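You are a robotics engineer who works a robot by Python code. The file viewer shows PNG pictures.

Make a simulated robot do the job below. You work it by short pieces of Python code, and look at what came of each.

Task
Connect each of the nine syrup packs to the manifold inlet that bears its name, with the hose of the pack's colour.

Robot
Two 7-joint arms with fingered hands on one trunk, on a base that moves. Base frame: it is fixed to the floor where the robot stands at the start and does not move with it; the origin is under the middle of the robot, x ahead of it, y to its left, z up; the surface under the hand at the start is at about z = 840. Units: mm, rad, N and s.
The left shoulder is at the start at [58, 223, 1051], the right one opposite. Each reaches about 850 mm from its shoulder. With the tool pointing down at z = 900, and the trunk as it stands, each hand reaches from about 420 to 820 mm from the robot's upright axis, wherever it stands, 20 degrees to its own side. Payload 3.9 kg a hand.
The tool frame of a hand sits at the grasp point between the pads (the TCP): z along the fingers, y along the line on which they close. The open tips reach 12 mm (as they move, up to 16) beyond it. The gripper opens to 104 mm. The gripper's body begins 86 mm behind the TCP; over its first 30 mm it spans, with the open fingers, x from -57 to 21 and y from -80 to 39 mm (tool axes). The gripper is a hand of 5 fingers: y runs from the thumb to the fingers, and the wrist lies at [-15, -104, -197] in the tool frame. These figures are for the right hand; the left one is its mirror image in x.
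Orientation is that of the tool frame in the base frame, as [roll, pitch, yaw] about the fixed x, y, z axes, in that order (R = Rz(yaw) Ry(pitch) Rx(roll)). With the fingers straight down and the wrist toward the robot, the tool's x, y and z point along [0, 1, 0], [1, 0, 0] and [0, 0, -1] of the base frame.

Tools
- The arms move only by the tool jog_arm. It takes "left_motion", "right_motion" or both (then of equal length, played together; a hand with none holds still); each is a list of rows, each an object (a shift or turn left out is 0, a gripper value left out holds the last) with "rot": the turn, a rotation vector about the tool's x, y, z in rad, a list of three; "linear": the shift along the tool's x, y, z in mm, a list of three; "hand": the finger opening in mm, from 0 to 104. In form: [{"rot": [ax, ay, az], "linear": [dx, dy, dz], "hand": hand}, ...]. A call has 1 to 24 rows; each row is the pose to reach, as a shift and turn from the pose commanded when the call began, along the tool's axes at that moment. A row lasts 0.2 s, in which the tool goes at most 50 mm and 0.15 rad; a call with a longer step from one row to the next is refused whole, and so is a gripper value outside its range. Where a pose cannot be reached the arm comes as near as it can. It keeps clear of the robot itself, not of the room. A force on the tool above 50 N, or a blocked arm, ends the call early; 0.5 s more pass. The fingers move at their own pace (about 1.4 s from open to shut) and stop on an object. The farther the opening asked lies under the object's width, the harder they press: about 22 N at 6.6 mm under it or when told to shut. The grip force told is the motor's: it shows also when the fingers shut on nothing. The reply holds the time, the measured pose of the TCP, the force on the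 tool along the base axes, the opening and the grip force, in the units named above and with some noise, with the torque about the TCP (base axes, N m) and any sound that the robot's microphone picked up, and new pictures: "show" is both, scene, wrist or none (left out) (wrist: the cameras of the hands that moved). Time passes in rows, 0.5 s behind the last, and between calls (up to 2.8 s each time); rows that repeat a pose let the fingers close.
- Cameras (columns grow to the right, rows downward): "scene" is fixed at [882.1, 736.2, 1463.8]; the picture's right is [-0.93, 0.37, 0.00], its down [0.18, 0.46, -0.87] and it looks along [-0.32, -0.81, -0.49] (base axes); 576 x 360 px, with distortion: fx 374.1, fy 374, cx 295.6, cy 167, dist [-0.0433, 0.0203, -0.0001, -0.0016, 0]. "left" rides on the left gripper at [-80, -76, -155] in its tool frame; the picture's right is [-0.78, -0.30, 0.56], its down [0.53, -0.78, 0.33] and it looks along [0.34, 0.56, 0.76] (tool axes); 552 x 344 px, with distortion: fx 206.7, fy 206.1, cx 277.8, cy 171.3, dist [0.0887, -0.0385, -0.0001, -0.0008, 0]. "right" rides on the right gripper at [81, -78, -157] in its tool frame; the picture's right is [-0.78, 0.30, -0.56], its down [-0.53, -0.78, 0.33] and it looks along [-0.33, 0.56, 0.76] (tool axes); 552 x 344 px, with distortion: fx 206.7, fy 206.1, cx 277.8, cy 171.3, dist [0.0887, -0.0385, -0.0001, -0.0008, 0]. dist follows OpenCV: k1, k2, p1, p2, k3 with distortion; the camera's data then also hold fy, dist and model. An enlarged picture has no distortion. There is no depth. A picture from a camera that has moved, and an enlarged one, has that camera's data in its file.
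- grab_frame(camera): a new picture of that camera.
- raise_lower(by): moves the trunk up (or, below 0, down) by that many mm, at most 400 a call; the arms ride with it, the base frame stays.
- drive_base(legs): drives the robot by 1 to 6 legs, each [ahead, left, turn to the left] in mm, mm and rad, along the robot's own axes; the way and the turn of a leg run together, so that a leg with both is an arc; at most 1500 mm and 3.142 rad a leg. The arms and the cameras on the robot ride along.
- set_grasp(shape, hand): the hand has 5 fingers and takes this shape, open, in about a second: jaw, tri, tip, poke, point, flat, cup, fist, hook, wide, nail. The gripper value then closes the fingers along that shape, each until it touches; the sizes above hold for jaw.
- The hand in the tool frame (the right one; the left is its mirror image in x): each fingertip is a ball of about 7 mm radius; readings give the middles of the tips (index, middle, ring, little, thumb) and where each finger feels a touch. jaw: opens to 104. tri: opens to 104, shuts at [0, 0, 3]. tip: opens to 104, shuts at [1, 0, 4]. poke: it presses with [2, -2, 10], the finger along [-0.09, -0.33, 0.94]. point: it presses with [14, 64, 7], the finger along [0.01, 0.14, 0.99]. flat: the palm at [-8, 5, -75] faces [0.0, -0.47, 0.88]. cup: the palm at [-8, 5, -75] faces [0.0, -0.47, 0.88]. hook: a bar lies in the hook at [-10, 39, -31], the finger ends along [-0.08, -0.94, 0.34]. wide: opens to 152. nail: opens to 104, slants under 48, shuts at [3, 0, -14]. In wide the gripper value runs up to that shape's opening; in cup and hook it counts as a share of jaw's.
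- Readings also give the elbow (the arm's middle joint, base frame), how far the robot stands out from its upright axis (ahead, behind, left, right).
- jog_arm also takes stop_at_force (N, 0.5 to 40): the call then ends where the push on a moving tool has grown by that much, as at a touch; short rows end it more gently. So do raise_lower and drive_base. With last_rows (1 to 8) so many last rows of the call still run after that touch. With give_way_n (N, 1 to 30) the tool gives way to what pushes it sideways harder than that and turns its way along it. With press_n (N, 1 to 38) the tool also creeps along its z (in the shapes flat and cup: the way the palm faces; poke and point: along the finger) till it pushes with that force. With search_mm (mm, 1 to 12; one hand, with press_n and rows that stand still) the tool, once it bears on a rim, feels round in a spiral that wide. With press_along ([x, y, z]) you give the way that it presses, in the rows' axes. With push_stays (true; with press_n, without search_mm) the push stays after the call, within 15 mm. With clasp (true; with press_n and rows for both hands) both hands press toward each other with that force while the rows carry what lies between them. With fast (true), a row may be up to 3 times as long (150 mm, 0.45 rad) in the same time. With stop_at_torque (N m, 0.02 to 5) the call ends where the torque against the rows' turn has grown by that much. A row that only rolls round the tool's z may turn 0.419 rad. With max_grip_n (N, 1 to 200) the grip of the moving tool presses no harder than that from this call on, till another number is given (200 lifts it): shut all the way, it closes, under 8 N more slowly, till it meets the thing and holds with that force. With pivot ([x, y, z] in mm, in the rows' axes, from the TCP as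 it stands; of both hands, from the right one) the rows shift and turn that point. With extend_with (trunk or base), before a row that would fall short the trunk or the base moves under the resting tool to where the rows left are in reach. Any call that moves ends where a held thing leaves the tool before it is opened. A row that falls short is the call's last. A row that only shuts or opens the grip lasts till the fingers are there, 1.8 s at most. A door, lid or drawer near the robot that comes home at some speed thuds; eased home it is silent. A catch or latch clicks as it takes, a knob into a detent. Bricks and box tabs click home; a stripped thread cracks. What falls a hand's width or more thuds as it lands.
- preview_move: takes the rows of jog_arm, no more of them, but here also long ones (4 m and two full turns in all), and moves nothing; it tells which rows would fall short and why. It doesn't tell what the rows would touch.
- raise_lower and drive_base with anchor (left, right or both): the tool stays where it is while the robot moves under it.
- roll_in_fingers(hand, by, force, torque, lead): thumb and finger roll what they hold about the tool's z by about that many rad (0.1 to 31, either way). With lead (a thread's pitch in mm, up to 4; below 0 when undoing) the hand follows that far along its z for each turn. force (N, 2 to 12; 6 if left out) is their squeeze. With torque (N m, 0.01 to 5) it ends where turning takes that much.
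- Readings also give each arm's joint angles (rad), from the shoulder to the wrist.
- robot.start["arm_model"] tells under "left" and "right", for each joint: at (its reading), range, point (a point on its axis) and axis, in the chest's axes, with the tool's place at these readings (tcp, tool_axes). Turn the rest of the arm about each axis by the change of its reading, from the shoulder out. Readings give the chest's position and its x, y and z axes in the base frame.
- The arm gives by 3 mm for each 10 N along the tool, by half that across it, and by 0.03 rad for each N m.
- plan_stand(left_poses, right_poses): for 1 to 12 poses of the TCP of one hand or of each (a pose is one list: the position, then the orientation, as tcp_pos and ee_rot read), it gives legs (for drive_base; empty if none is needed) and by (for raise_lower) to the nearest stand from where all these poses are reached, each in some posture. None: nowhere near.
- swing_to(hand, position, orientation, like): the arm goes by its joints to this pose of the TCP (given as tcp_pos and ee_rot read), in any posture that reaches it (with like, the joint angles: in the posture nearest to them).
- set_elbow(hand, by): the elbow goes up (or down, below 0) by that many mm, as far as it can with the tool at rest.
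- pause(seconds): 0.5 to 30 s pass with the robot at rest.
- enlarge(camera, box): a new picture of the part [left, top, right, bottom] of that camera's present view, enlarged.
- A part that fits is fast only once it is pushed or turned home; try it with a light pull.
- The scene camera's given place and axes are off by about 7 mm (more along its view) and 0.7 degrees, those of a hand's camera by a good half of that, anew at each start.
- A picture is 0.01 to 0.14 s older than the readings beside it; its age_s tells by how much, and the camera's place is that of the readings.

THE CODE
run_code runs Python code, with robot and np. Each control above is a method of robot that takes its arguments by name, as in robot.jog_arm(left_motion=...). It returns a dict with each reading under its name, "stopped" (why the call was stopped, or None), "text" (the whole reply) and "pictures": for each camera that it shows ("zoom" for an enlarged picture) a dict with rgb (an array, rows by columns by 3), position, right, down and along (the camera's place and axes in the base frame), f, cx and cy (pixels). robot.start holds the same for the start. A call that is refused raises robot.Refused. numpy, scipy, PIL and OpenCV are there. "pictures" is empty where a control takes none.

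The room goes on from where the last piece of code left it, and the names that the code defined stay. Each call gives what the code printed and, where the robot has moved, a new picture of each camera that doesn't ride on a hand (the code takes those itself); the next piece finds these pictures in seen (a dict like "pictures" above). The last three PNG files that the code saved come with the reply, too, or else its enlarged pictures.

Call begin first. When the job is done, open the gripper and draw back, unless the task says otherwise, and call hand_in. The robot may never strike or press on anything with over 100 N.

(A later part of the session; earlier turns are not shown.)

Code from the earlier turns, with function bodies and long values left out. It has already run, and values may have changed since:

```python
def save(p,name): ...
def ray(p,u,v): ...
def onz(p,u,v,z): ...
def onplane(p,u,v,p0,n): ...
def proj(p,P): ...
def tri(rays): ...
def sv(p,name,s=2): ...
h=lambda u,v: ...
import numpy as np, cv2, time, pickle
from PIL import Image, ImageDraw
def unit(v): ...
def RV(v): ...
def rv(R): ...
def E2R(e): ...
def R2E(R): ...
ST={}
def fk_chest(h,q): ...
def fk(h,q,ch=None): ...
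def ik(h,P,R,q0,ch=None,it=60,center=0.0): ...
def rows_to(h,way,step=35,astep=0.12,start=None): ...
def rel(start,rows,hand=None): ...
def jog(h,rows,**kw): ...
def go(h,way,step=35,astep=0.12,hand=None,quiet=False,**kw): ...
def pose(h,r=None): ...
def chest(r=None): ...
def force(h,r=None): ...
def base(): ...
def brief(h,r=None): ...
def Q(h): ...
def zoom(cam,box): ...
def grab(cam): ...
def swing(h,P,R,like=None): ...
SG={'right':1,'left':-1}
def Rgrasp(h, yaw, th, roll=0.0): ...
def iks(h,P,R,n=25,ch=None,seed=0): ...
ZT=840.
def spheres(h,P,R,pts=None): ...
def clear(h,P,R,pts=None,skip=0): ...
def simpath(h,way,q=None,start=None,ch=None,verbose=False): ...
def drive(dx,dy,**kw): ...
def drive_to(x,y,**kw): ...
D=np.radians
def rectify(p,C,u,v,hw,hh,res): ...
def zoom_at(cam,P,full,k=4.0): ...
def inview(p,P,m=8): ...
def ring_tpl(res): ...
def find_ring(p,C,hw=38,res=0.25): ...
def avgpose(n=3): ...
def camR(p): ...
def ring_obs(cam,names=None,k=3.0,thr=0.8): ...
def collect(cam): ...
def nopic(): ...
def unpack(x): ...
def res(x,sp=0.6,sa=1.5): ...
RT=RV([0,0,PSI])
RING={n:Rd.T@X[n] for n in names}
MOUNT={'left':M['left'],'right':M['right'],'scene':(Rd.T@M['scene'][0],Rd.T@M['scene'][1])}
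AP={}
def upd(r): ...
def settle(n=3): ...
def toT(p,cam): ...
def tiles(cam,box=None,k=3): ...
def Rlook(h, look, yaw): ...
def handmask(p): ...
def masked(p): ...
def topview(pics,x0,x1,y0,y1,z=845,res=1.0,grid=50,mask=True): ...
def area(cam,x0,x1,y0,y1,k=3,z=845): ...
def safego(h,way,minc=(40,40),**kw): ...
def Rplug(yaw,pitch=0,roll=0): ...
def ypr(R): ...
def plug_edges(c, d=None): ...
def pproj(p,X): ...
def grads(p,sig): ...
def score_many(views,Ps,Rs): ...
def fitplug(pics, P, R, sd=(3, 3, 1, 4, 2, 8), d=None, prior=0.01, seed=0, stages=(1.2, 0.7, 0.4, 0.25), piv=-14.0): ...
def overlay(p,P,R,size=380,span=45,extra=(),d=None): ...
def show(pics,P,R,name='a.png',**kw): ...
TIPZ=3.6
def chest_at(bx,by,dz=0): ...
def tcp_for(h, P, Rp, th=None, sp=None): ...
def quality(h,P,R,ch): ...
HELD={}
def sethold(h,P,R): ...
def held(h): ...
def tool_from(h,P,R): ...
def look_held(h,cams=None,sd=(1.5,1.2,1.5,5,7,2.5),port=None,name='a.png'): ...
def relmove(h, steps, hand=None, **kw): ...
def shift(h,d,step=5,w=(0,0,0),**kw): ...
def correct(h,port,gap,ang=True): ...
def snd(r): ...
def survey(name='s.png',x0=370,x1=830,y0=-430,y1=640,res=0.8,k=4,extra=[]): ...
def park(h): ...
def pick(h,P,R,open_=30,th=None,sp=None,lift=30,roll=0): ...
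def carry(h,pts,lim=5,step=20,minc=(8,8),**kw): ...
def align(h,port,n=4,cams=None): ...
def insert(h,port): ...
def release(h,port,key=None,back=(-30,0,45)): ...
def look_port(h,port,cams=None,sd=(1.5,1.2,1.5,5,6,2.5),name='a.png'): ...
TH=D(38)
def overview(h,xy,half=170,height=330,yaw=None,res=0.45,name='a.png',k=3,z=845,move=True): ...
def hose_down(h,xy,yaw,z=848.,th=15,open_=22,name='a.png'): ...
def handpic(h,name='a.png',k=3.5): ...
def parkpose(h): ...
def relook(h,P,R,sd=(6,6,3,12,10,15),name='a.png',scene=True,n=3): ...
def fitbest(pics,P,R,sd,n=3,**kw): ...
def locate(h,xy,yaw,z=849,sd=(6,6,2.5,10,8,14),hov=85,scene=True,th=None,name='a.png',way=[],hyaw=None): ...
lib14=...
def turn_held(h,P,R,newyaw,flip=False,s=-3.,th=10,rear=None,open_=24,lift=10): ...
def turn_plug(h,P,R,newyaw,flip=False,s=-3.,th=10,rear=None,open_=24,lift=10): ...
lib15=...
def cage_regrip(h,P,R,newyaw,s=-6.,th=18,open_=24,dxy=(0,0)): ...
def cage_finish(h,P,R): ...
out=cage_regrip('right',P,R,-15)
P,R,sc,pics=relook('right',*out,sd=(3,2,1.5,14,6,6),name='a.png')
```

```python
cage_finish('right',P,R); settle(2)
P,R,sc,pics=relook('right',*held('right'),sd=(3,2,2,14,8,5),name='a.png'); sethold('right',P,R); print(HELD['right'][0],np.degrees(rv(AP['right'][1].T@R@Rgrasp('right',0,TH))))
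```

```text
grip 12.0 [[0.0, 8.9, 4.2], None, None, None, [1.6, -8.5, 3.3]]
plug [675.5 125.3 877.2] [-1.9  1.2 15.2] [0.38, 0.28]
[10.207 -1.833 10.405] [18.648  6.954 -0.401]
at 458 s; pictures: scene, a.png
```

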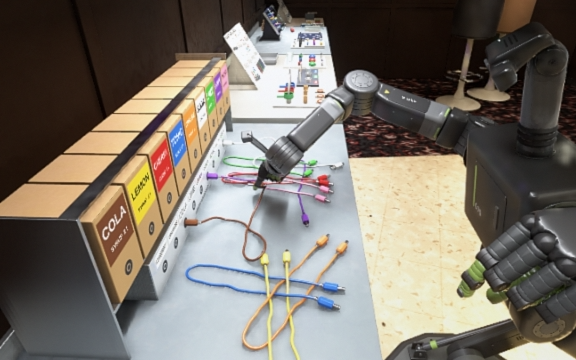

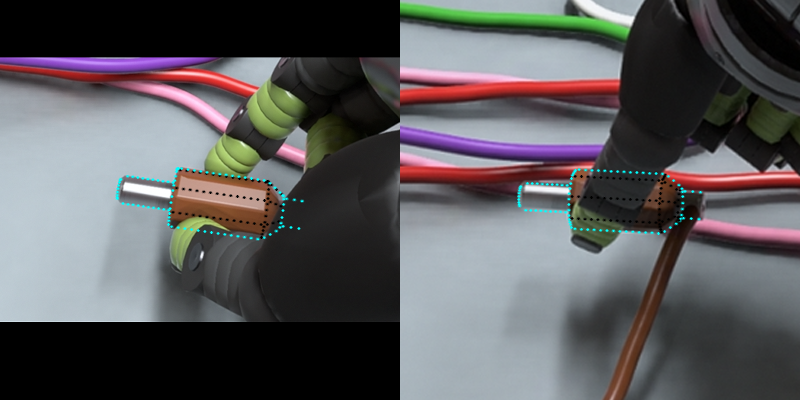

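```python
lib16=r'''
def tool_from(h,P,R):
    a=HELD[h][1][:,0]; ref=Rgrasp(h,0,TH).T[:,1]; y=unit(ref-(ref@a)*a); Rc=np.stack([a,y,np.cross(a,y)],1)
    tR=R@Rc.T; return np.array(P,float)-tR@HELD[h][0],tR
'''
open('lib16.py','w').write(lib16); exec(lib16)
ok=carry('right',[(700,120,1000,10),(700,130,1080,10)])
r=drive_to(30,620); print(base(),r['stopped']); brief('right'); brief('left')
sv(grab('left'),'a.png',1.3)
```

```text
right t 466.9 pos [ 686.9  128.4 1084.8] F [-0.4  0.8 -0.5] w 13.0 g 10.0 q [2.31, 0.42, -1.91, 1.24, 1.28, -1.78, 2.39] stop: None
[ 31.09  619.777  -0.007] None
right t 469.4 pos [ 689.1  367.4 1084.8] F [ 0.  -0.8 -0.6] w 12.9 g 10.3 q [2.31, 0.42, -1.91, 1.24, 1.28, -1.78, 2.39] stop: None
left t 469.4 pos [ 350.9 1018.8 1179.9] F [ 0.1  0.2 -0.6] w 28.9 g 0.1 q [2.71, 1.67, -1.25, 2.27, 1.56, -1.7, 0.88] stop: None
at 470 s; pictures: scene, a.png
```

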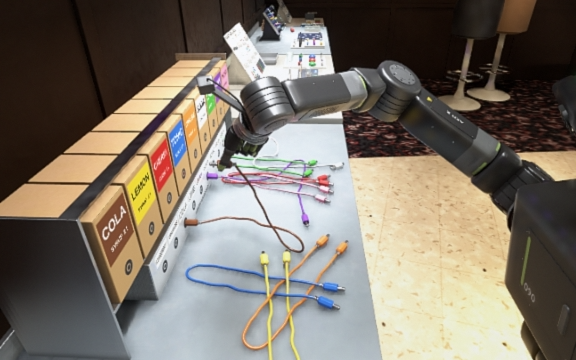

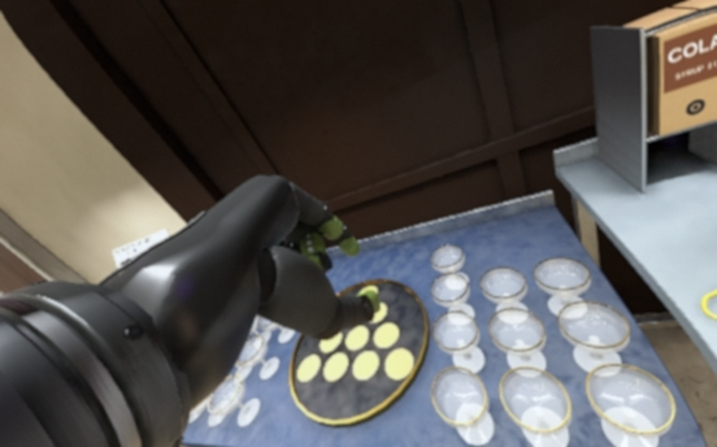

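```python
port=RING['p_cola']
ok=carry('right',[(730,330,1060,5)])
r=drive_to(35,880); print(base(),r['stopped']); brief('right')
if carry('right',[(760,port[1],1010,0),(786,port[1],port[2],0)]):
    settle(3); P,R,sc=look_port('right',port,sd=(1.5,1.2,1.5,5,6,3))
```

```text
right t 472.5 pos [ 715.2  329.6 1062.7] F [-0.   0.1 -0.2] w 12.9 g 10.0 q [2.25, 0.41, -1.93, 1.11, 1.23, -1.74, 2.36] stop: None
[ 30.635 880.773  -0.001] None
right t 475.1 pos [ 719.3  596.1 1064.5] F [ 0.3 -0.3 -0.5] w 12.9 g 9.9 q [2.24, 0.41, -1.93, 1.1, 1.23, -1.74, 2.36] stop: None
right t 479.4 pos [774.5 577.3 998.8] F [-1.  -0.1 -0.2] w 12.9 g 10.4 q [2.05, 0.26, -1.93, 0.73, 1.17, -1.62, 2.32] stop: None
 tip-port [-15.4  -3.4   2.3] ypr [-6.3  5.6 14.9] [0.33, 0.07] [(0.6, 0.89), (0.1, 0.93)] tilt 29.0
at 481 s; pictures: scene, a.png
```

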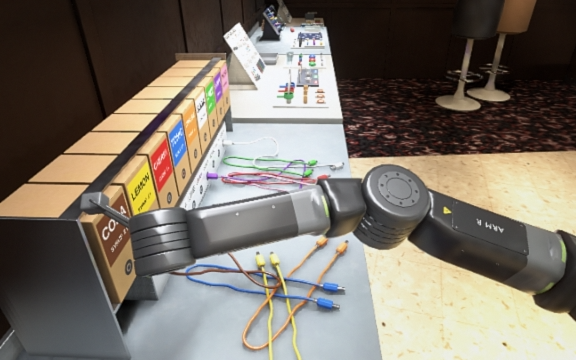

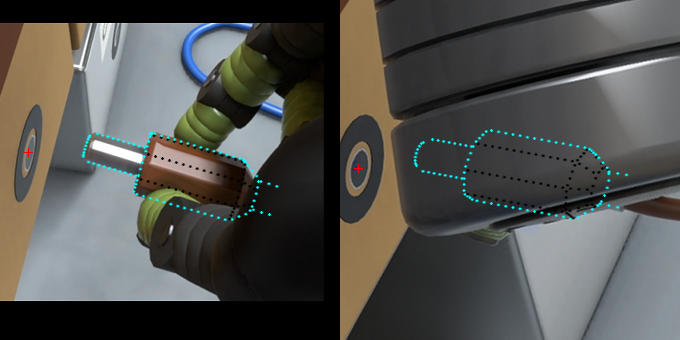

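```python
HELD['right']=(np.array([10.207,-1.833,10.405]),RV(D([18.648,6.954,-0.401]))@Rgrasp('right',0,TH).T)
lib17=r'''
OTHER={'left':'right','right':'left'}
def armspheres(h):
    P,R=pose(h); return spheres(h,P,R,fk(h,Q(h))[2])
def gap(S1,S2):
    A=np.array([s[0] for s in S1]);B=np.array([s[0] for s in S2]); return float((np.linalg.norm(A[:,None]-B,axis=2)-np.array([s[1] for s in S1])[:,None]-np.array([s[1] for s in S2])).min())
def find_view(g,target,n=3000,seed=0,zmin=930):
    # a pose of the free hand g from which its camera sees 'target' past the other arm
    h=OTHER[g]; S=armspheres(h); rs=np.random.RandomState(seed); t,Rm=MOUNT[g]; s=SG[g]; c=[]
    for i in range(n):
        R=Rgrasp(g,D(s*rs.uniform(20,130)),D(rs.uniform(10,75)),D(rs.uniform(-50,50)))
        az=D(rs.uniform(15,45)); el=D(rs.uniform(0,30)); dist=rs.uniform(280,450)
        d=np.array([-np.sin(az)*np.cos(el),-s*np.cos(az)*np.cos(el),np.sin(el)]); cam=target+d*dist
        k=(R@Rm).T@(-d)
        if k[2]<0.6: continue
        u,v=k[:2]/k[2]
        if not(-0.65<v<0.6 and abs(u)<1.1 and(s*u<-0.35 or v<-0.35)): continue
        P=cam-R@t; sp=spheres(g,P,R); cl=clear(g,P,R)
        if cl[0]<zmin-ZT or cl[1]<50 or gap(sp,S)<70: continue
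        L=[(target+d*x,0) for x in np.arange(15,dist,15)]
        if gap(L,S[3:])<6: continue
        c.append((dist+200*el,P,R))
    c.sort(key=lambda o:o[0])
    for sc,P,R in c[:60]:
        q,e,m=ik(g,P,R,Q(g),it=60,center=0.3)
        if e>2 or m<0.15 or q[5]>-0.2: continue
        pts=fk(g,q)[2]; cl=clear(g,P,R,pts)
        if cl[0]>60 and cl[1]>50 and gap(spheres(g,P,R,pts),S)>70: return P,R,q
    return None
def pathgap(g,way):
    S=armspheres(OTHER[g]); q=Q(g); m=999
    for P,R in rows_to(g,way,50,0.15):
        q,e,_=ik(g,P,R,q,it=30,center=0.15); m=min(m,gap(spheres(g,P,R,fk(g,q)[2]),S))
    return round(m)
'''
open('lib17.py','w').write(lib17); exec(lib17)
vw=find_view('left',port-[15,0,0],n=12000); print(vw)
if vw: print(simpath('left',[vw[:2]]),pathgap('left',[vw[:2]]),vw[0]+vw[1]@MOUNT['left'][0],fk('left',vw[2])[2][3])
```

```text
(array([685.971, 739.661, 954.227]), array([[ 0.074,  0.99 ,  0.119],
       [ 0.526,  0.063, -0.848],
       [-0.847,  0.126, -0.516]]), array([ 1.516,  0.233, -1.295,  1.382,  0.73 , -0.621,  1.73 ]))
(array([ 1.371,  0.175, -1.066,  1.382,  0.697, -0.73 ,  1.53 ]), 0.0, 0.09, array([45, 69])) 87 [ 577.105  824.982 1102.362] [ 405.694 1164.66   982.238]
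at 481 s; pictures: none, as the robot has not moved
```

```python
g1=grab('left')
mid=(np.array([480,1050,1180.]),Rgrasp('left',D(-70),D(25),D(25))); print(simpath('left',[mid]),pathgap('left',[mid]))
safego('left',[mid]); settle(1); g2=grab('left')
sv(np.hstack([g1['rgb'],g2['rgb']]),'a.png',1.4)
```

```text
(array([ 2.343,  0.936, -1.246,  2.223,  1.246, -1.632,  1.636]), 0.0, 0.18, array([154, 300])) 326
at 484 s; pictures: scene, a.png
```

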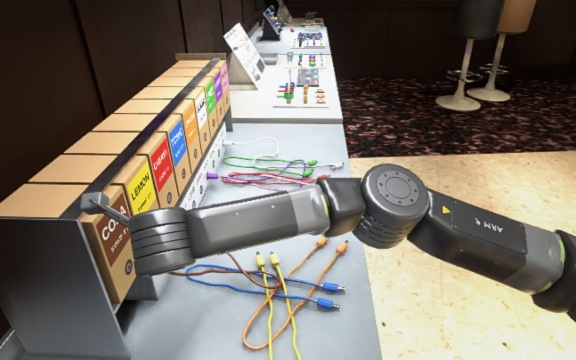

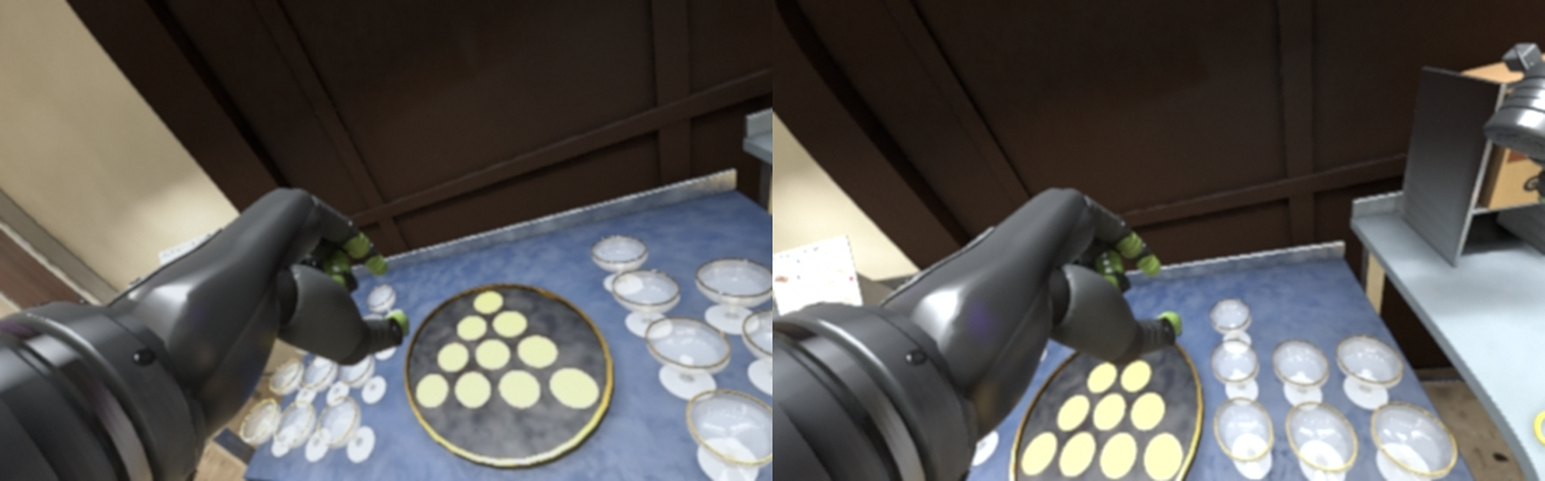

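```python
zs=[]
for a,b in [((620,251),(1231,315)),((646,288),(1235,358)),((688,344),(1243,428)),((574,387),(1163,456))]:
    X_,e=tri([ray(g1,a[0]/1.4,a[1]/1.4),ray(g2,b[0]/1.4-552,b[1]/1.4)]); print(X_.round(),np.round(e,1)); zs.append(X_[2])
if max(zs)<860:
    tg=(vw[0]+[0,10,25],vw[1]); way=[(tg[0]+[-40,90,120],tg[1]),tg]; print(simpath('left',way),pathgap('left',way))
    r=safego('left',way,step=25); brief('left'); print(RT.T@ST['left_elbow']); settle(3)
    P,R,sc=look_port('right',port,cams=['right','left'],sd=(1.5,1.5,1.5,8,6,4))
```

```text
[ 779. 1044.  813.] [0.7 0.7]
[ 678. 1043.  809.] [2.1 2.1]
[ 560. 1040.  813.] [1.4 1.4]
[ 551. 1192.  730.] [0.6 0.6]
(array([ 1.432,  0.208, -1.085,  1.409,  0.749, -0.753,  1.551]), 0.0, 0.34, array([65, 69])) 76
left t 488.5 pos [685.4 746.5 979.5] F [-0.2  0.   0.5] w 28.9 g 0.0 q [1.67, 0.29, -1.45, 1.44, 0.79, -0.58, 1.88] stop: None
[ 409.644 1180.922 1029.9  ]
 tip-port [-15.   -6.3   2.9] ypr [-8.7  8.  20.3] [0.33, 0.12] [(1.7, 0.76), (2.1, 0.93)] tilt 29.1
at 490 s; pictures: scene, a.png
```

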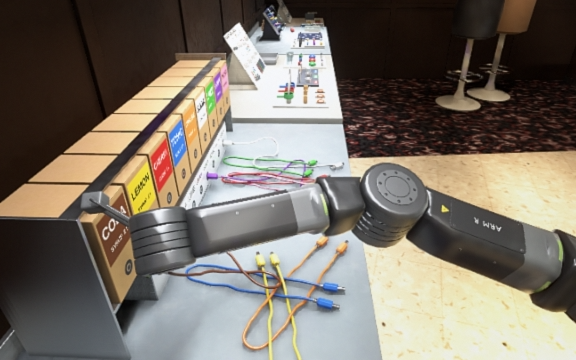

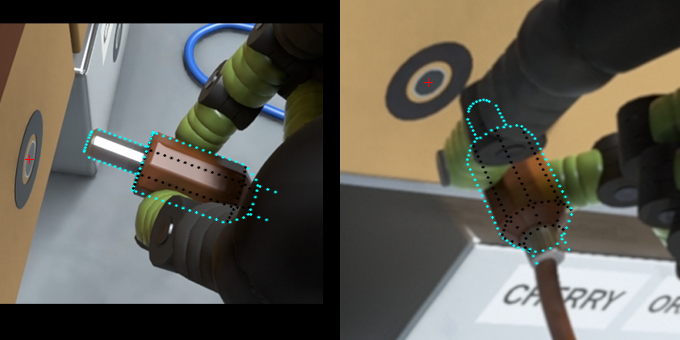

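```python
P,R=held('right'); tp=AP['right'][0]; w=np.array([0,0,D(9)]); shift('right',port-[32,0,0]+RV(w)@(tp-P)-tp,4,w)
pl_,Rl=pose('left'); tg=(pl_+[70,25,-45],RV([0,0,-0.12])@Rl); print(simpath('left',[tg]),pathgap('left',[tg]))
r=safego('left',[tg],minc=(25,-20),step=15,stop_at_force=5); brief('left'); settle(3)
P,R,sc=look_port('right',port,cams=['right','left'],sd=(2,2,2,10,8,5))
```

```text
(array([ 1.578,  0.176, -1.338,  0.953,  1.597, -0.429,  0.825]), 0.0, 0.58, array([72, -4])) 100
left t 496.7 pos [754.3 772.6 935.5] F [ 0.2 -0.2 -0.1] w 28.9 g 0.0 q [1.64, 0.2, -1.48, 0.98, 1.71, -0.36, 0.84] stop: None
 tip-port [-17.6   2.6   3.7] ypr [ 1.6 11.  22.1] [0.28, 0.22] [(1.0, 0.88), (2.2, 0.96)] tilt 29.5
at 498 s; pictures: scene, a.png
```

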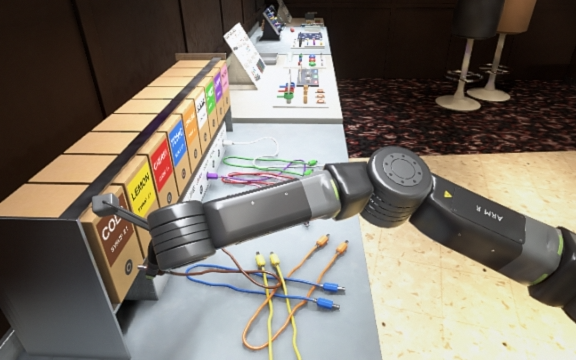

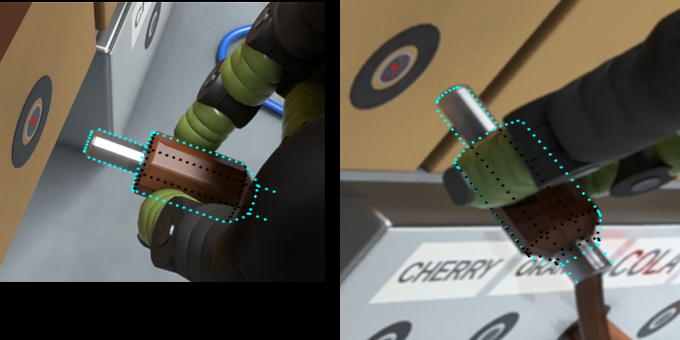

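```python
lib18=r'''
def correct(h,port,gap,ang=True):
    P,R=held(h); a=R[:,0]; w=np.cross(a,[1,0,0])*(1 if ang else 0); tp,tR=AP[h]
    tmin=D(22 if port[2]>950 else 27); tilt=np.arcsin(tR[0,2]); w[1]=min(w[1],max(0,tilt-tmin)); dR=RV(w)
    tip=P+16*a; new=np.array(port)-[gap,0,0]+dR@(tp-tip)
    return shift(h,new-tp,4,w,stop_at_force=6)
def align(h,port,n=4,cams=None,sd=(2,1.5,2,8,10,3)):
    settle(2); P,R,sc=look_port(h,port,cams,sd=sd)
    if min(sc)<0.17: print('poor fit'); return False
    correct(h,port,7)
    for i in range(n):
        settle(1); P,R,sc=look_port(h,port,cams); e=P+16*R[:,0]-port; y,p,_=ypr(R)
        if min(sc)<0.17: print('poor fit'); return False
        atmin=np.degrees(np.arcsin(AP[h][1][0,2]))<(23 if port[2]>950 else 28)
        big=abs(y)>3.5 or p<-3.5 or (p>3.5 and not atmin)
        if np.hypot(e[1],e[2])<1.0 and not big: return p<9
        correct(h,port,6,ang=big)
    return np.hypot(e[1],e[2])<1.5 and p<9
'''
open('lib18.py','w').write(lib18); exec(lib18)
correct('right',port,10); print(align('right',port,cams=['right','left'],sd=(1.5,1.2,1.5,5,6,2.5)))
sv(zoom('scene',[60,170,220,290]),'b.png',1.2)
```

```text
tip-port [-11.1  -0.5   0.5] ypr [-1.   4.7 21.5] [0.32, 0.15] [(None, 0.62), (2.2, 0.94)] tilt 22.2
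poor fit
False
at 501 s; pictures: scene, a.png, b.png
```

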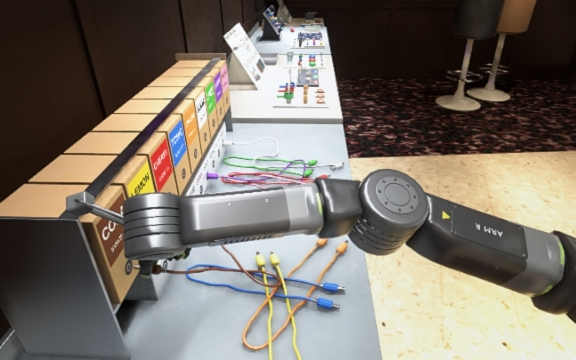

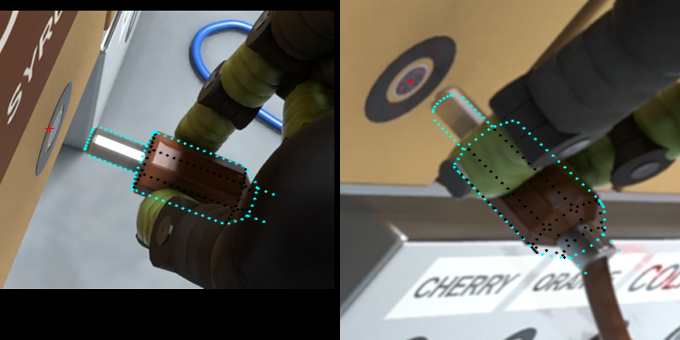

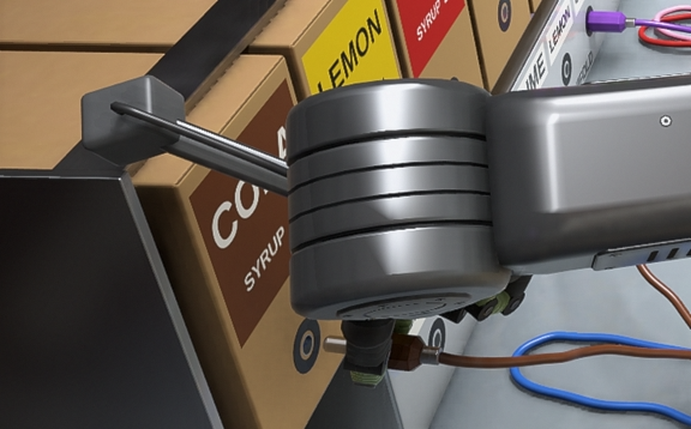

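```python
lib19=r'''
def ringfix(p,port):
    d=unit(port-p['position']); o=np.zeros(3); q=dict(p); s=0
    for hw in(38,22):
        X,s=find_ring(q,port,hw=hw)
        if s<0.45: return None,s
        o=o+(port-X)-((port-X)@d)*d; q['position']=p['position']+o
    return (o if s>0.62 and np.linalg.norm(o)<4.5 else None),s
def look_port(h,port,cams=None,sd=(1.5,1.2,1.5,5,6,2.5),name='a.png'):
    P,R=held(h); pics=[]; off=np.zeros(3); info=[]
    for c in cams or [h,'scene']:
        f=grab(c); p=zoom_at(c,(P+port)/2-[2,0,0] if np.linalg.norm(P-port)<45 else P,f,7 if c=='scene' else 4.0)
        o,s=ringfix(p,port)
        if o is not None:
            p['position']=p['position']+o
            if c==h: off=o
        info.append((None if o is None else round(float(np.linalg.norm(o)),1),round(s,2)))
        pics.append(p)
    P,R,sc=fitplug(pics,P+off,R,sd=sd)
    AP[h]=(AP[h][0]+off,AP[h][1]); sethold(h,P,R)
    tip=P+16*R[:,0]; tR=AP[h][1]
    print(' tip-port',(tip-port).round(1),'ypr',ypr(R).round(1),sc,info,'tilt',round(np.degrees(np.arcsin(tR[0,2])),1))
    Image.fromarray(np.hstack([overlay(p,P,R,340,span=48,extra=[port]) for p in pics])).save(name)
    return P,R,[sc[0],max(sc[1:] or sc)]
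'''
open('lib19.py','w').write(lib19); exec(lib19)
print(align('right',port,cams=['right','left','scene'],sd=(1.5,1.2,1.5,5,6,2.5)))
```

```text
tip-port [-10.1   0.7   2.2] ypr [-0.9  5.9 21.8] [0.32, 0.23, 0.18] [(1.3, 0.73), (2.2, 0.96), (0.3, 0.76)] tilt 22.2
 tip-port [-8.1 -0.  -0.4] ypr [ 0.2  3.9 21.2] [0.31, 0.21, 0.18] [(1.0, 0.63), (2.2, 0.96), (0.2, 0.81)] tilt 21.6
True
at 504 s; pictures: scene, a.png
```

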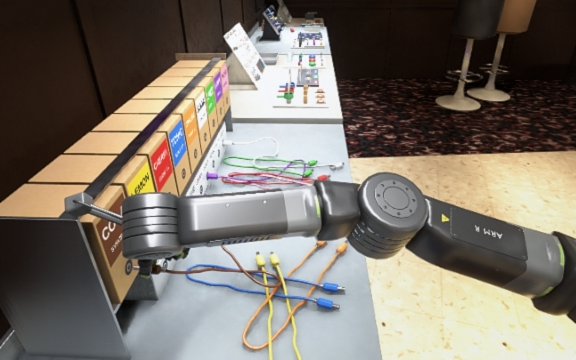

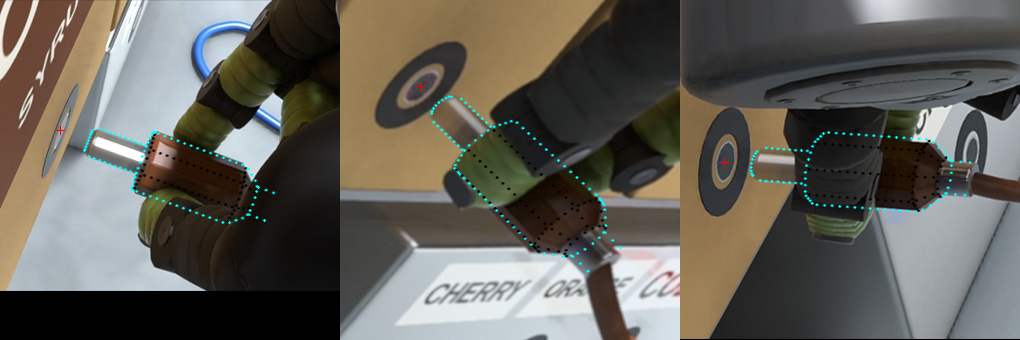

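```python
ok=insert('right',port); print(ok)
if ok: release('right',port,'p_cola',back=(-45,0,35))
else: settle(1); look_port('right',port,['right','left','scene'])
```

```text
entered 5.8 [-3.   0.1  0.6] []
 pushed 6.8 [-5.6  0.6  1.9] []
False
 tip-port [ 6.7  0.3 -2.8] ypr [ -2.1   1.8 -21.8] [0.23, 0.14, 0.13] [(None, 0.39), (None, 0.53), (None, 0.47)] tilt 21.9
at 514 s; pictures: scene, a.png
```

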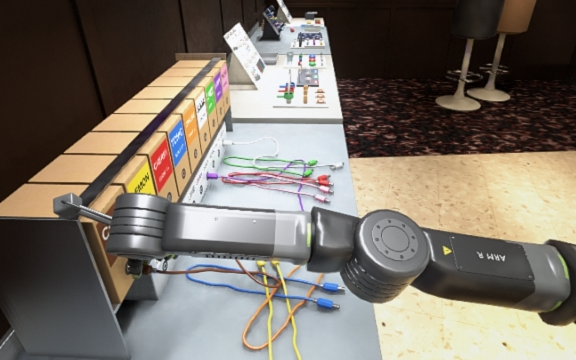

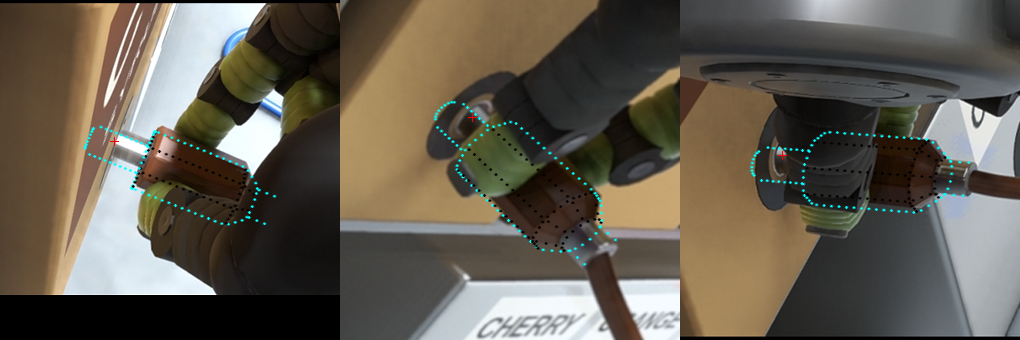

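```python
brief('right'); print(base(),chest()[0]); R0_=AP['right'][1]
r=robot.preview_move(right_motion=[{'linear':(R0_.T@[15,0,0]).tolist()}]); print(r['text'])
```

```text
right t 514.2 pos [796.6 577.5 995.4] F [-5.3  0.6  1.7] w 12.7 g 22.6 q [1.97, 0.04, -1.9, 0.18, 1.22, -1.51, 1.83] stop: None
[ 30.594 880.864  -0.001] [  55.614  881.646 1054.6  ]
right hand would fall short: row 1 (row 1: the arm is stretched; short by 16.0 mm and 0.0 rad; no clear posture reaches the last pose from here; it does with the base 100.0 mm ahead and 0.0 to the left; it does with the tool turned by [0.14, -0.489, 0.14] rad about the base axes; with extend_with the robot looks for a place from which the rows are in reach)
right fingertips at the last pose, as now bent (base frame): [[973.0, 187.0, 992.0], [950.0, 214.0, 1046.0], [935.0, 223.0, 1046.0], [924.0, 230.0, 1045.0], [985.0, 209.0, 993.0]]
at 514 s; pictures: scene
```

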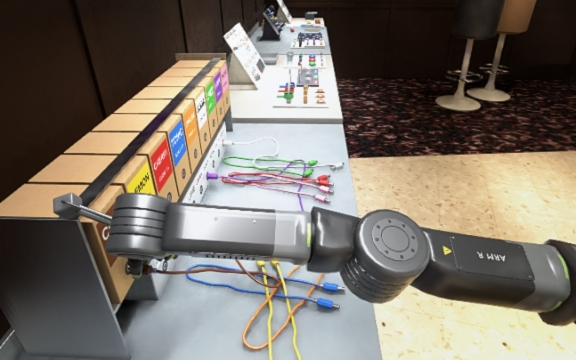

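```python
r=shift('right',[-25,0,0],2,stop_at_force=8); brief('right')
r=shift('right',[-50,0,0],10); r=shift('left',[-42,0,0],10)
r=drive_to(72,880); print(base(),r['stopped']); brief('right')
settle(2); P,R=held('right'); shift('right',port-[30,0,0]-P,5,stop_at_force=5); brief('right')
ok=align('right',port,cams=['right','left','scene'],sd=(2,1.5,2,8,7,3)); print(ok)
```

```text
right t 515.8 pos [794.2 577.7 994.7] F [3.7 0.7 2.5] w 12.8 g 22.0 q [2.01, 0.15, -1.9, 0.42, 1.2, -1.54, 1.95] stop: stopped in row 6 (right hand): the force on the tool changed by as much as was asked; the commanded pose now lies on the row's line, as far along as the tool got
[ 78.819 883.812   0.   ] None
right t 520.4 pos [781.  574.8 995.6] F [-0.2 -0.4 -0.5] w 10.7 g 9.9 q [2.1, 0.41, -1.88, 0.99, 1.18, -1.68, 2.21] stop: None
right t 522.8 pos [774.9 577.5 998. ] F [ 0.  -0.9 -0.1] w 11.0 g 9.9 q [2.11, 0.42, -1.87, 1.02, 1.18, -1.7, 2.22] stop: None
 tip-port [-11.5  -0.2   0.3] ypr [ -4.1   8.  -21.6] [0.14, 0.18, 0.1] [(1.7, 0.77), (1.3, 0.97), (0.1, 0.94)] tilt 22.1
poor fit
False
at 526 s; pictures: scene, a.png
```

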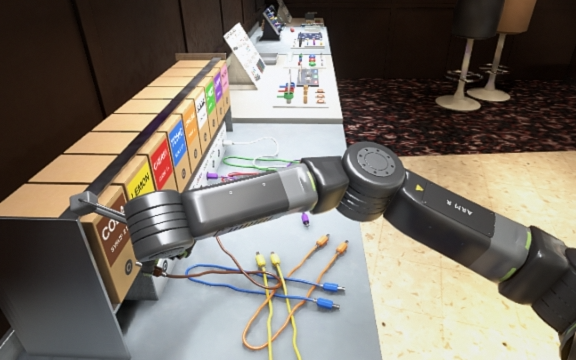

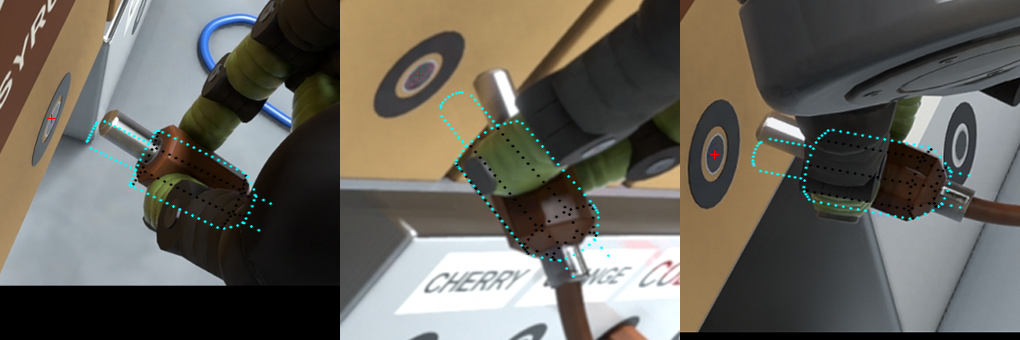

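```python
P,R=held('right'); P,R,sc,pics=relook('right',P+[-2,0,3],Rplug(0,D(24),D(20)),sd=(3,2,3,14,8,6),name='b.png'); sethold('right',P,R); print(HELD['right'][0])
r=shift('right',[-50,0,0],10)
p_,R_=pose('left'); safego('left',[(p_+[-120,100,150],R_),mid],minc=(25,-20),step=30); park('left'); brief('left')
tg=[(np.array([700,570,950.]),Rgrasp('right',D(15),TH)),(np.array([700,570,870.]),Rgrasp('right',D(15),TH))]
print(simpath('right',tg)); safego('right',tg,minc=(5,20),step=20); brief('right'); settle(1); _=handpic('right')
```

```text
plug [788.2 578.1 996.4] [-2.5 29.   0.2] [0.37, 0.15]
[11.618 -1.295  6.515]
!! go ended: stopped in row 15 (right hand): the held thing left the tool; the commanded pose is now the measured one err 100.6 0.338
left t 536.6 pos [ 397.1 1284.  1178.2] F [ 0.9 -0.3  0.1] w 28.9 g 0.1 q [2.63, 1.67, -1.19, 2.25, 1.55, -1.67, 0.87] stop: None
(array([ 1.422,  0.916, -1.251,  1.845,  0.513, -1.596,  2.367]), 0.0, 0.27, array([14, 69]))
right t 539.5 pos [700.2 568.5 869.5] F [-0.   0.3  0. ] w 0.2 g 21.9 q [1.95, 0.9, -1.94, 1.84, 0.74, -1.41, 2.65] stop: None
at 540 s; pictures: scene, b.png, a.png
```

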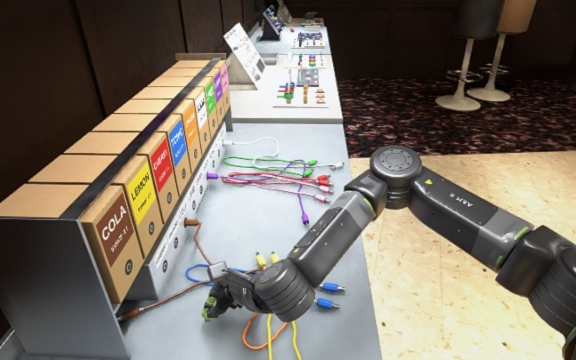

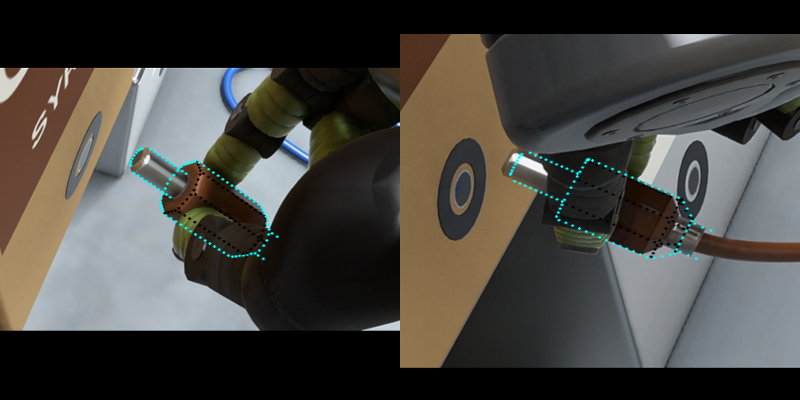

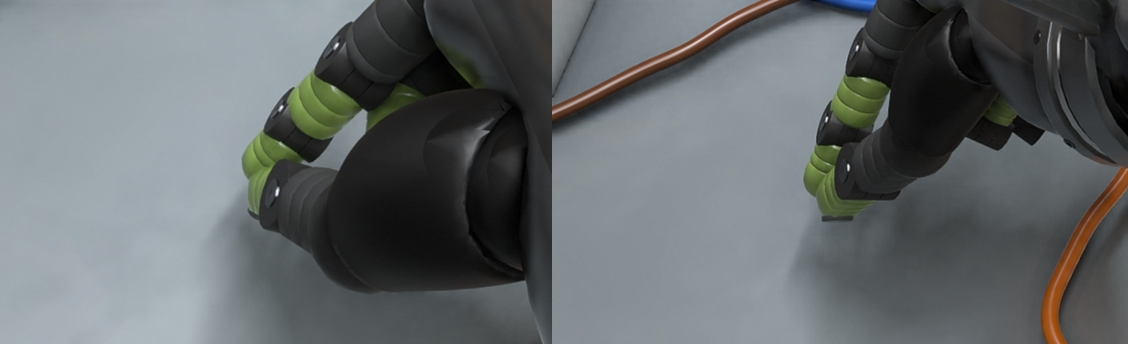

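```python
r=shift('right',[-30,0,100],20,hand=26); park('right')
v=area('scene',500,815,250,620,4)+[zoom('scene',[90,265,210,340])]; sv(topview(v,480,920,230,660,res=0.55),'a.png',1)
```

```text
at 545 s; pictures: scene, a.png
```

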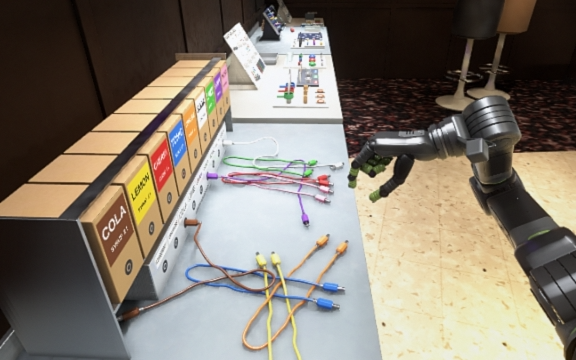

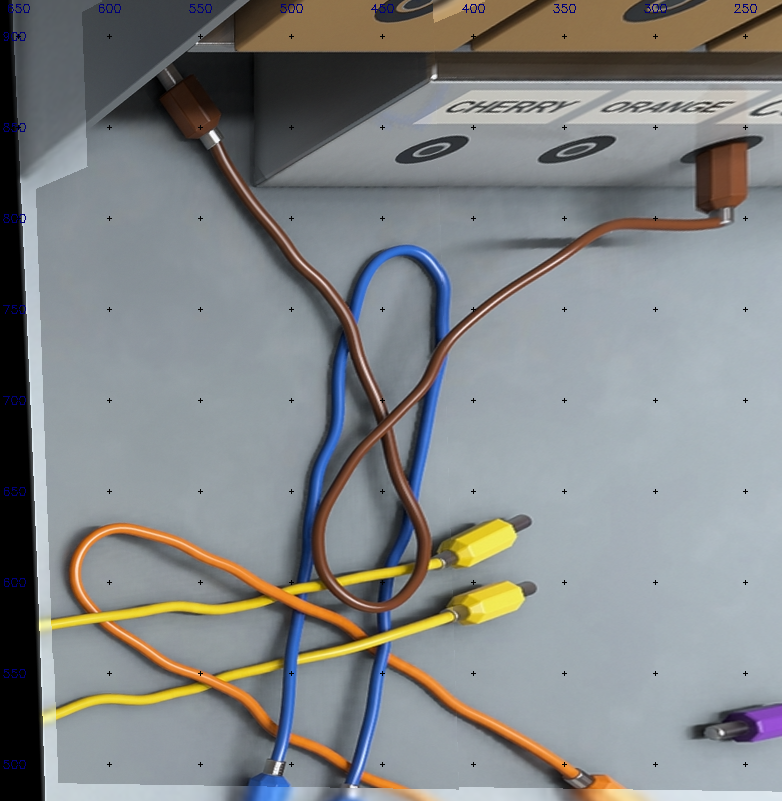

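```python
XF=814.
r=drive_to(65,830); print(base(),r['stopped'])
_=hose_down('right',[781,501],35,z=847.5,th=36,open_=20)
```

```text
[ 57.833 829.381   0.002] None
Traceback (most recent call last):
  File "code73", line 4, in <module>
    _=hose_down('right',[781,501],35,z=847.5,th=36,open_=20)
  File "code37", line 4, in hose_down
    safego(h,[(P+[0,0,110],R),(P+[0,0,30],R)],minc=(10,10),step=45,astep=0.14,hand=open_); settle(2)
    ~~~~~~^^^^^^^^^^^^^^^^^^^^^^^^^^^^^^^^^^^^^^^^^^^^^^^^^^^^^^^^^^^^^^^^^^^^^^^^^^^^^^^
  File "code19", line 47, in safego
    if cl[0]<minc[0] or cl[1]<minc[1] or w>8: raise RuntimeError(f'unsafe {w} {cl} {q}')
                                              ^^^^^^^^^^^^^^^^^^^^^^^^^^^^^^^^^^^^^^^^^^
RuntimeError: unsafe 0.0 [25  7] [ 1.427  0.814 -1.127  1.407  0.665 -1.158  1.79 ]
at 546 s; pictures: scene
```

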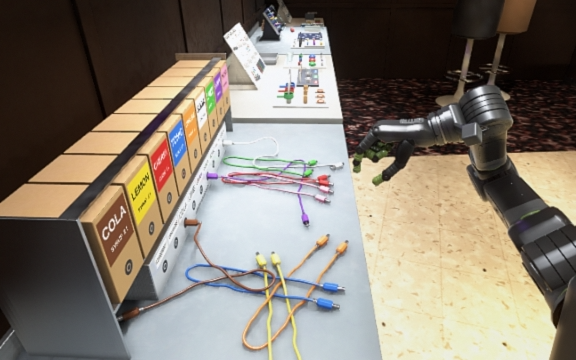

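```python
_=hose_down('right',[770,492],38,z=847.5,th=38,open_=18)
```

```text
down [-0.6  0.5  2. ] [-0.2 -1.   1.9]
at 553 s; pictures: scene, a.png
```

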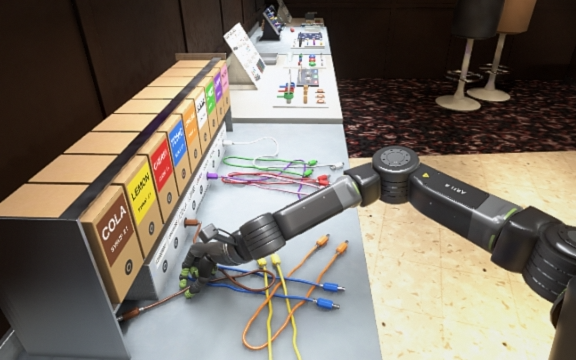

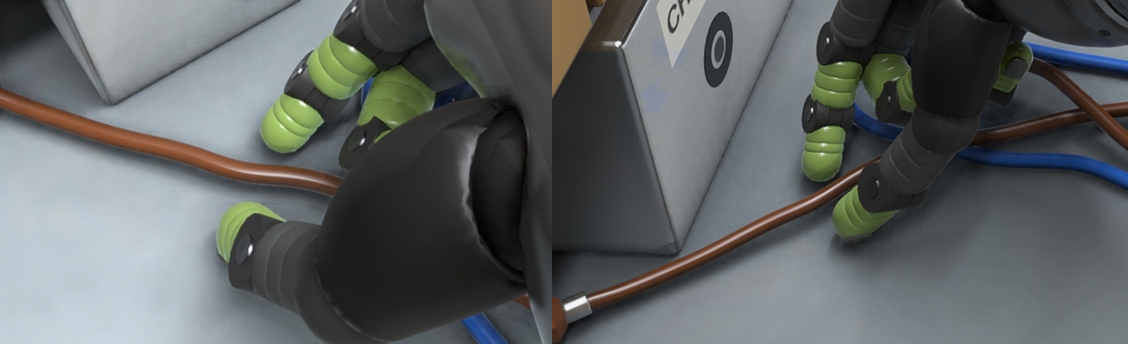

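```python
jog('right',[{'hand':0}]); settle(1); print(ST.get('right_touch'))
r=go('right',[([760,492,870],Rgrasp('right',D(38),TH)),([690,520,885],Rgrasp('right',D(15),D(35))),([628,545,885],Rgrasp('right',D(10),D(35)))],step=12,stop_at_force=4); brief('right')
r=shift('right',[0,0,-15],5,stop_at_force=3); jog('right',[{'hand':28}]); upd(robot.pause(seconds=0.5)); r=shift('right',[0,0,90],15)
settle(1); sv(grab('right'),'a.png',1.4)
```

```text
[None, None, None, None, [-5.1, -10.9, 11.3]]
right t 562.1 pos [627.5 546.2 883.9] F [ 0.4 -0.2 -0.8] w 0.2 g 10.2 q [1.88, 0.89, -1.79, 2.04, 0.78, -1.72, 2.74] stop: None
at 567 s; pictures: scene, a.png
```

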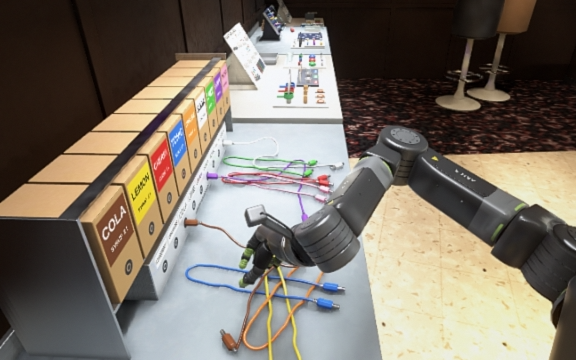

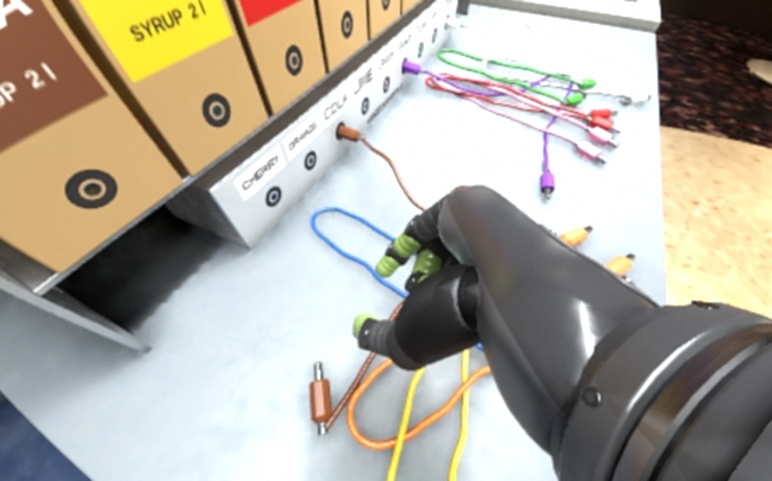

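```python
f=grab('right'); a=onz(f,320/1.4,400/1.4,848); b=onz(f,318/1.4,365/1.4,848); yw=np.degrees(np.arctan2(*(b-a)[[1,0]])); print(a,yw)
park('right'); r=drive_to(65,290); print(base(),r['stopped'])
P,R,sc,pics=locate('left',a[:2],yw)
sv(topview(pics[:1],600,730,520,660,z=848,res=0.25,grid=25,mask=False),'b.png',1)
```

```text
[653.42  610.168 848.   ] -51.088978854469296
[ 65.022 289.719  -0.002] None
plug [662.3 599.8 847.5] [-49.9   0.4   0.8] [0.37, 0.36]
at 578 s; pictures: scene, a.png, b.png
```

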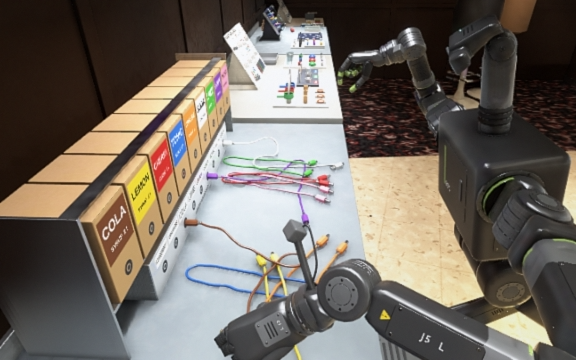

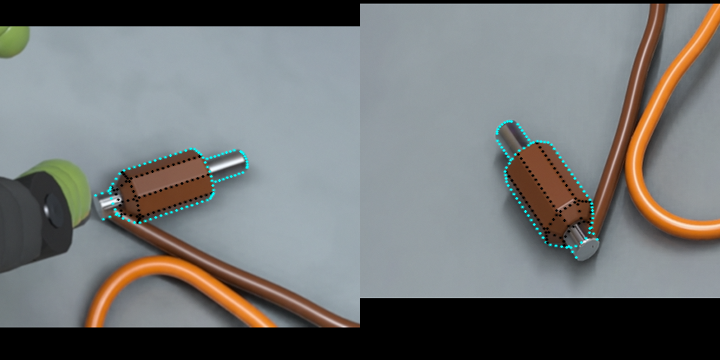

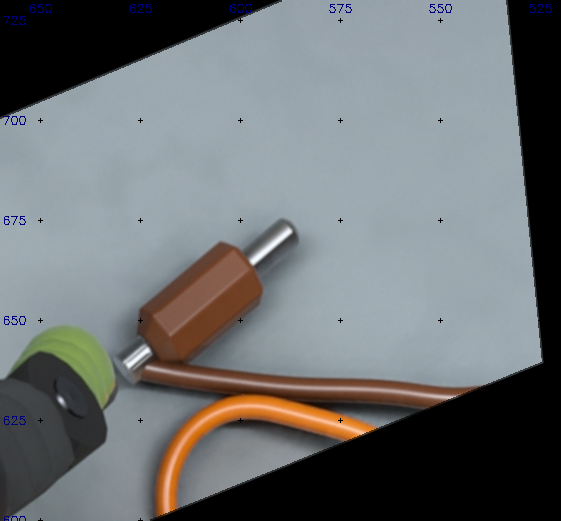

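```python
lib20=r'''
def inhand(h,cams=None,sd=(3,1.5,2,10,10,4),name='a.png'):
    settle(2); P,R=held(h); pics=[zoom_at(c,P-8*R[:,0],grab(c),7 if c=='scene' else 4.2) for c in (cams or [h,'scene'])]
    P,R,sc=fitbest(pics,P,R,sd,2); sethold(h,P,R); show(pics,P,R,name,size=340,span=52)
    t=np.array(ST[h+'_fingertips']); m=(t[0]+t[4])/2; Pp,Rp=HELD[h]; a=Rp[:,0]; s=(m-Pp)@a; e=m-Pp-s*a
    print(' inhand: pinch at',round(s,1),'off axis',round(np.linalg.norm(e),1),'tilt',round(np.degrees(np.arctan2(a[2],abs(a[0]))),1),'skew',round(np.degrees(np.arcsin(a[1])),1),'roll',ypr(R)[2].round(),'w',ST[h+'_gripper_width'],sc)
    return P,R,sc
def pick_slide(h,P,R,open_=21,s0=0.,dyaw=0,lift=30,sp=None):
    y,p,_=np.radians(ypr(R)); Rp=Rplug(y); P=np.r_[P[:2],848.6]; Pt,Rt=tcp_for(h,P,Rp,None,s0)
    r=safego(h,[(Pt+[0,0,35],Rt)],minc=(5,3),hand=open_); settle(2); tp,tR=AP[h]
    r=shift(h,Pt-tp,6,rv(Rt@tR.T),stop_at_force=4); settle(1); print(' down',(pose(h)[0]-Pt).round(1),force(h).round(1))
    piv=P-36*Rp[:,0]; R2=Rplug(y+D(dyaw)); P2=piv+36*R2[:,0]; P3,R3=tcp_for(h,P2,R2,None,sp)
    r=shift(h,P3-Pt,2,rv(R3@Rt.T),stop_at_force=5); print(' slid',(pose(h)[0]-P3).round(1),force(h).round(1))
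    jog(h,[{'hand':0}]); settle(2); print(' grip',ST[h+'_gripper_width'],ST[h+'_grasp_force'],ST.get(h+'_touch')); sethold(h,P2,R2)
    if not 8<ST[h+'_gripper_width']<17: return False
    shift(h,[0,0,lift],8); return True
'''
open('lib20.py','w').write(lib20); exec(lib20)
ok=pick_slide('left',P,R,dyaw=15); print(ok); P,R,sc=inhand('left',['left'])
```

```text
down [0.8 0.2 0.1] [ 0.8 -0.2  0.1]
 slid [0.3 1.1 1.8] [-0.   0.1  0. ]
 grip 7.2 22.1 [[-0.7, 8.1, 3.7], None, None, None, [0.0, -8.7, 3.3]]
False
 inhand: pinch at -13.9 off axis 2.5 tilt 40.1 skew -7.3 roll 1.0 w 6.8 [0.33]
at 588 s; pictures: scene, a.png
```

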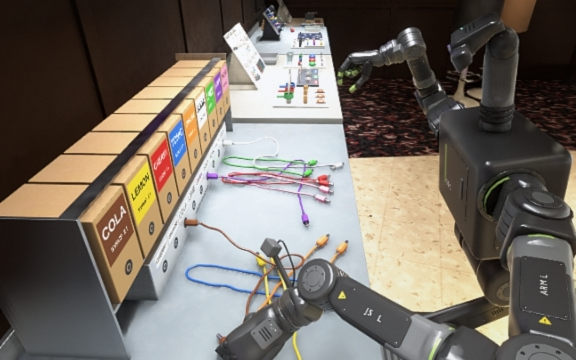

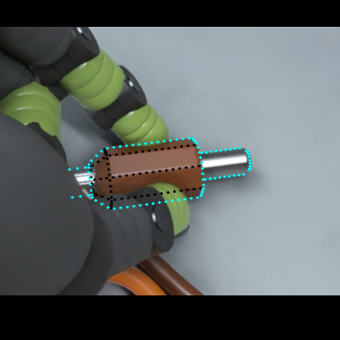

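```python
print(ST['left_fingertips'],AP['left'][0],P)
jog('left',[{'hand':20}]); settle(1); print(ST['left_fingertips'],ST.get('left_touch'))
z0=pose('left')[0]; r=shift('left',[0,0,-5],0.7,stop_at_force=1.5); settle(2); print(AP['left'][0]-z0,force('left'),ST.get('left_touch'))
jog('left',[{'hand':0}]); settle(2); print(ST['left_gripper_width'],ST.get('left_touch'),ST['left_fingertips'],force('left'))
sethold('left',P,R); P,R,sc=inhand('left',['left'])
```

```text
[[-1.1, 11.3, 3.9], [8.4, -2.0, -59.0], [24.1, -4.6, -66.6], [36.1, -6.3, -70.5], [0.1, -13.3, 2.7]] [653.685 616.938 851.9  ] [665.477 605.646 846.671]
[[0.2, 17.2, 4.6], [9.7, -2.9, -47.8], [24.7, -6.5, -55.8], [36.0, -8.4, -61.9], [0.2, -18.1, 3.3]] [[-0.6, 8.3, 3.9], None, None, None, [-0.1, -9.0, 3.2]]
[-0.252  0.818  1.55 ] [-0.1    0.721  1.8  ] [None, None, None, None, [6.4, -19.2, 10.7]]
12.6 [[0.2, 9.2, 4.7], None, None, None, [-0.1, -6.2, 2.4]] [[0.0, 14.1, 4.3], [7.9, -1.8, -58.5], [25.1, -5.3, -65.0], [37.0, -4.7, -72.0], [0.0, -12.4, 3.2]] [-0.61  -0.598  0.1  ]
 inhand: pinch at -13.4 off axis 1.2 tilt 39.4 skew -6.5 roll -4.0 w 12.6 [0.28]
at 595 s; pictures: scene, a.png
```

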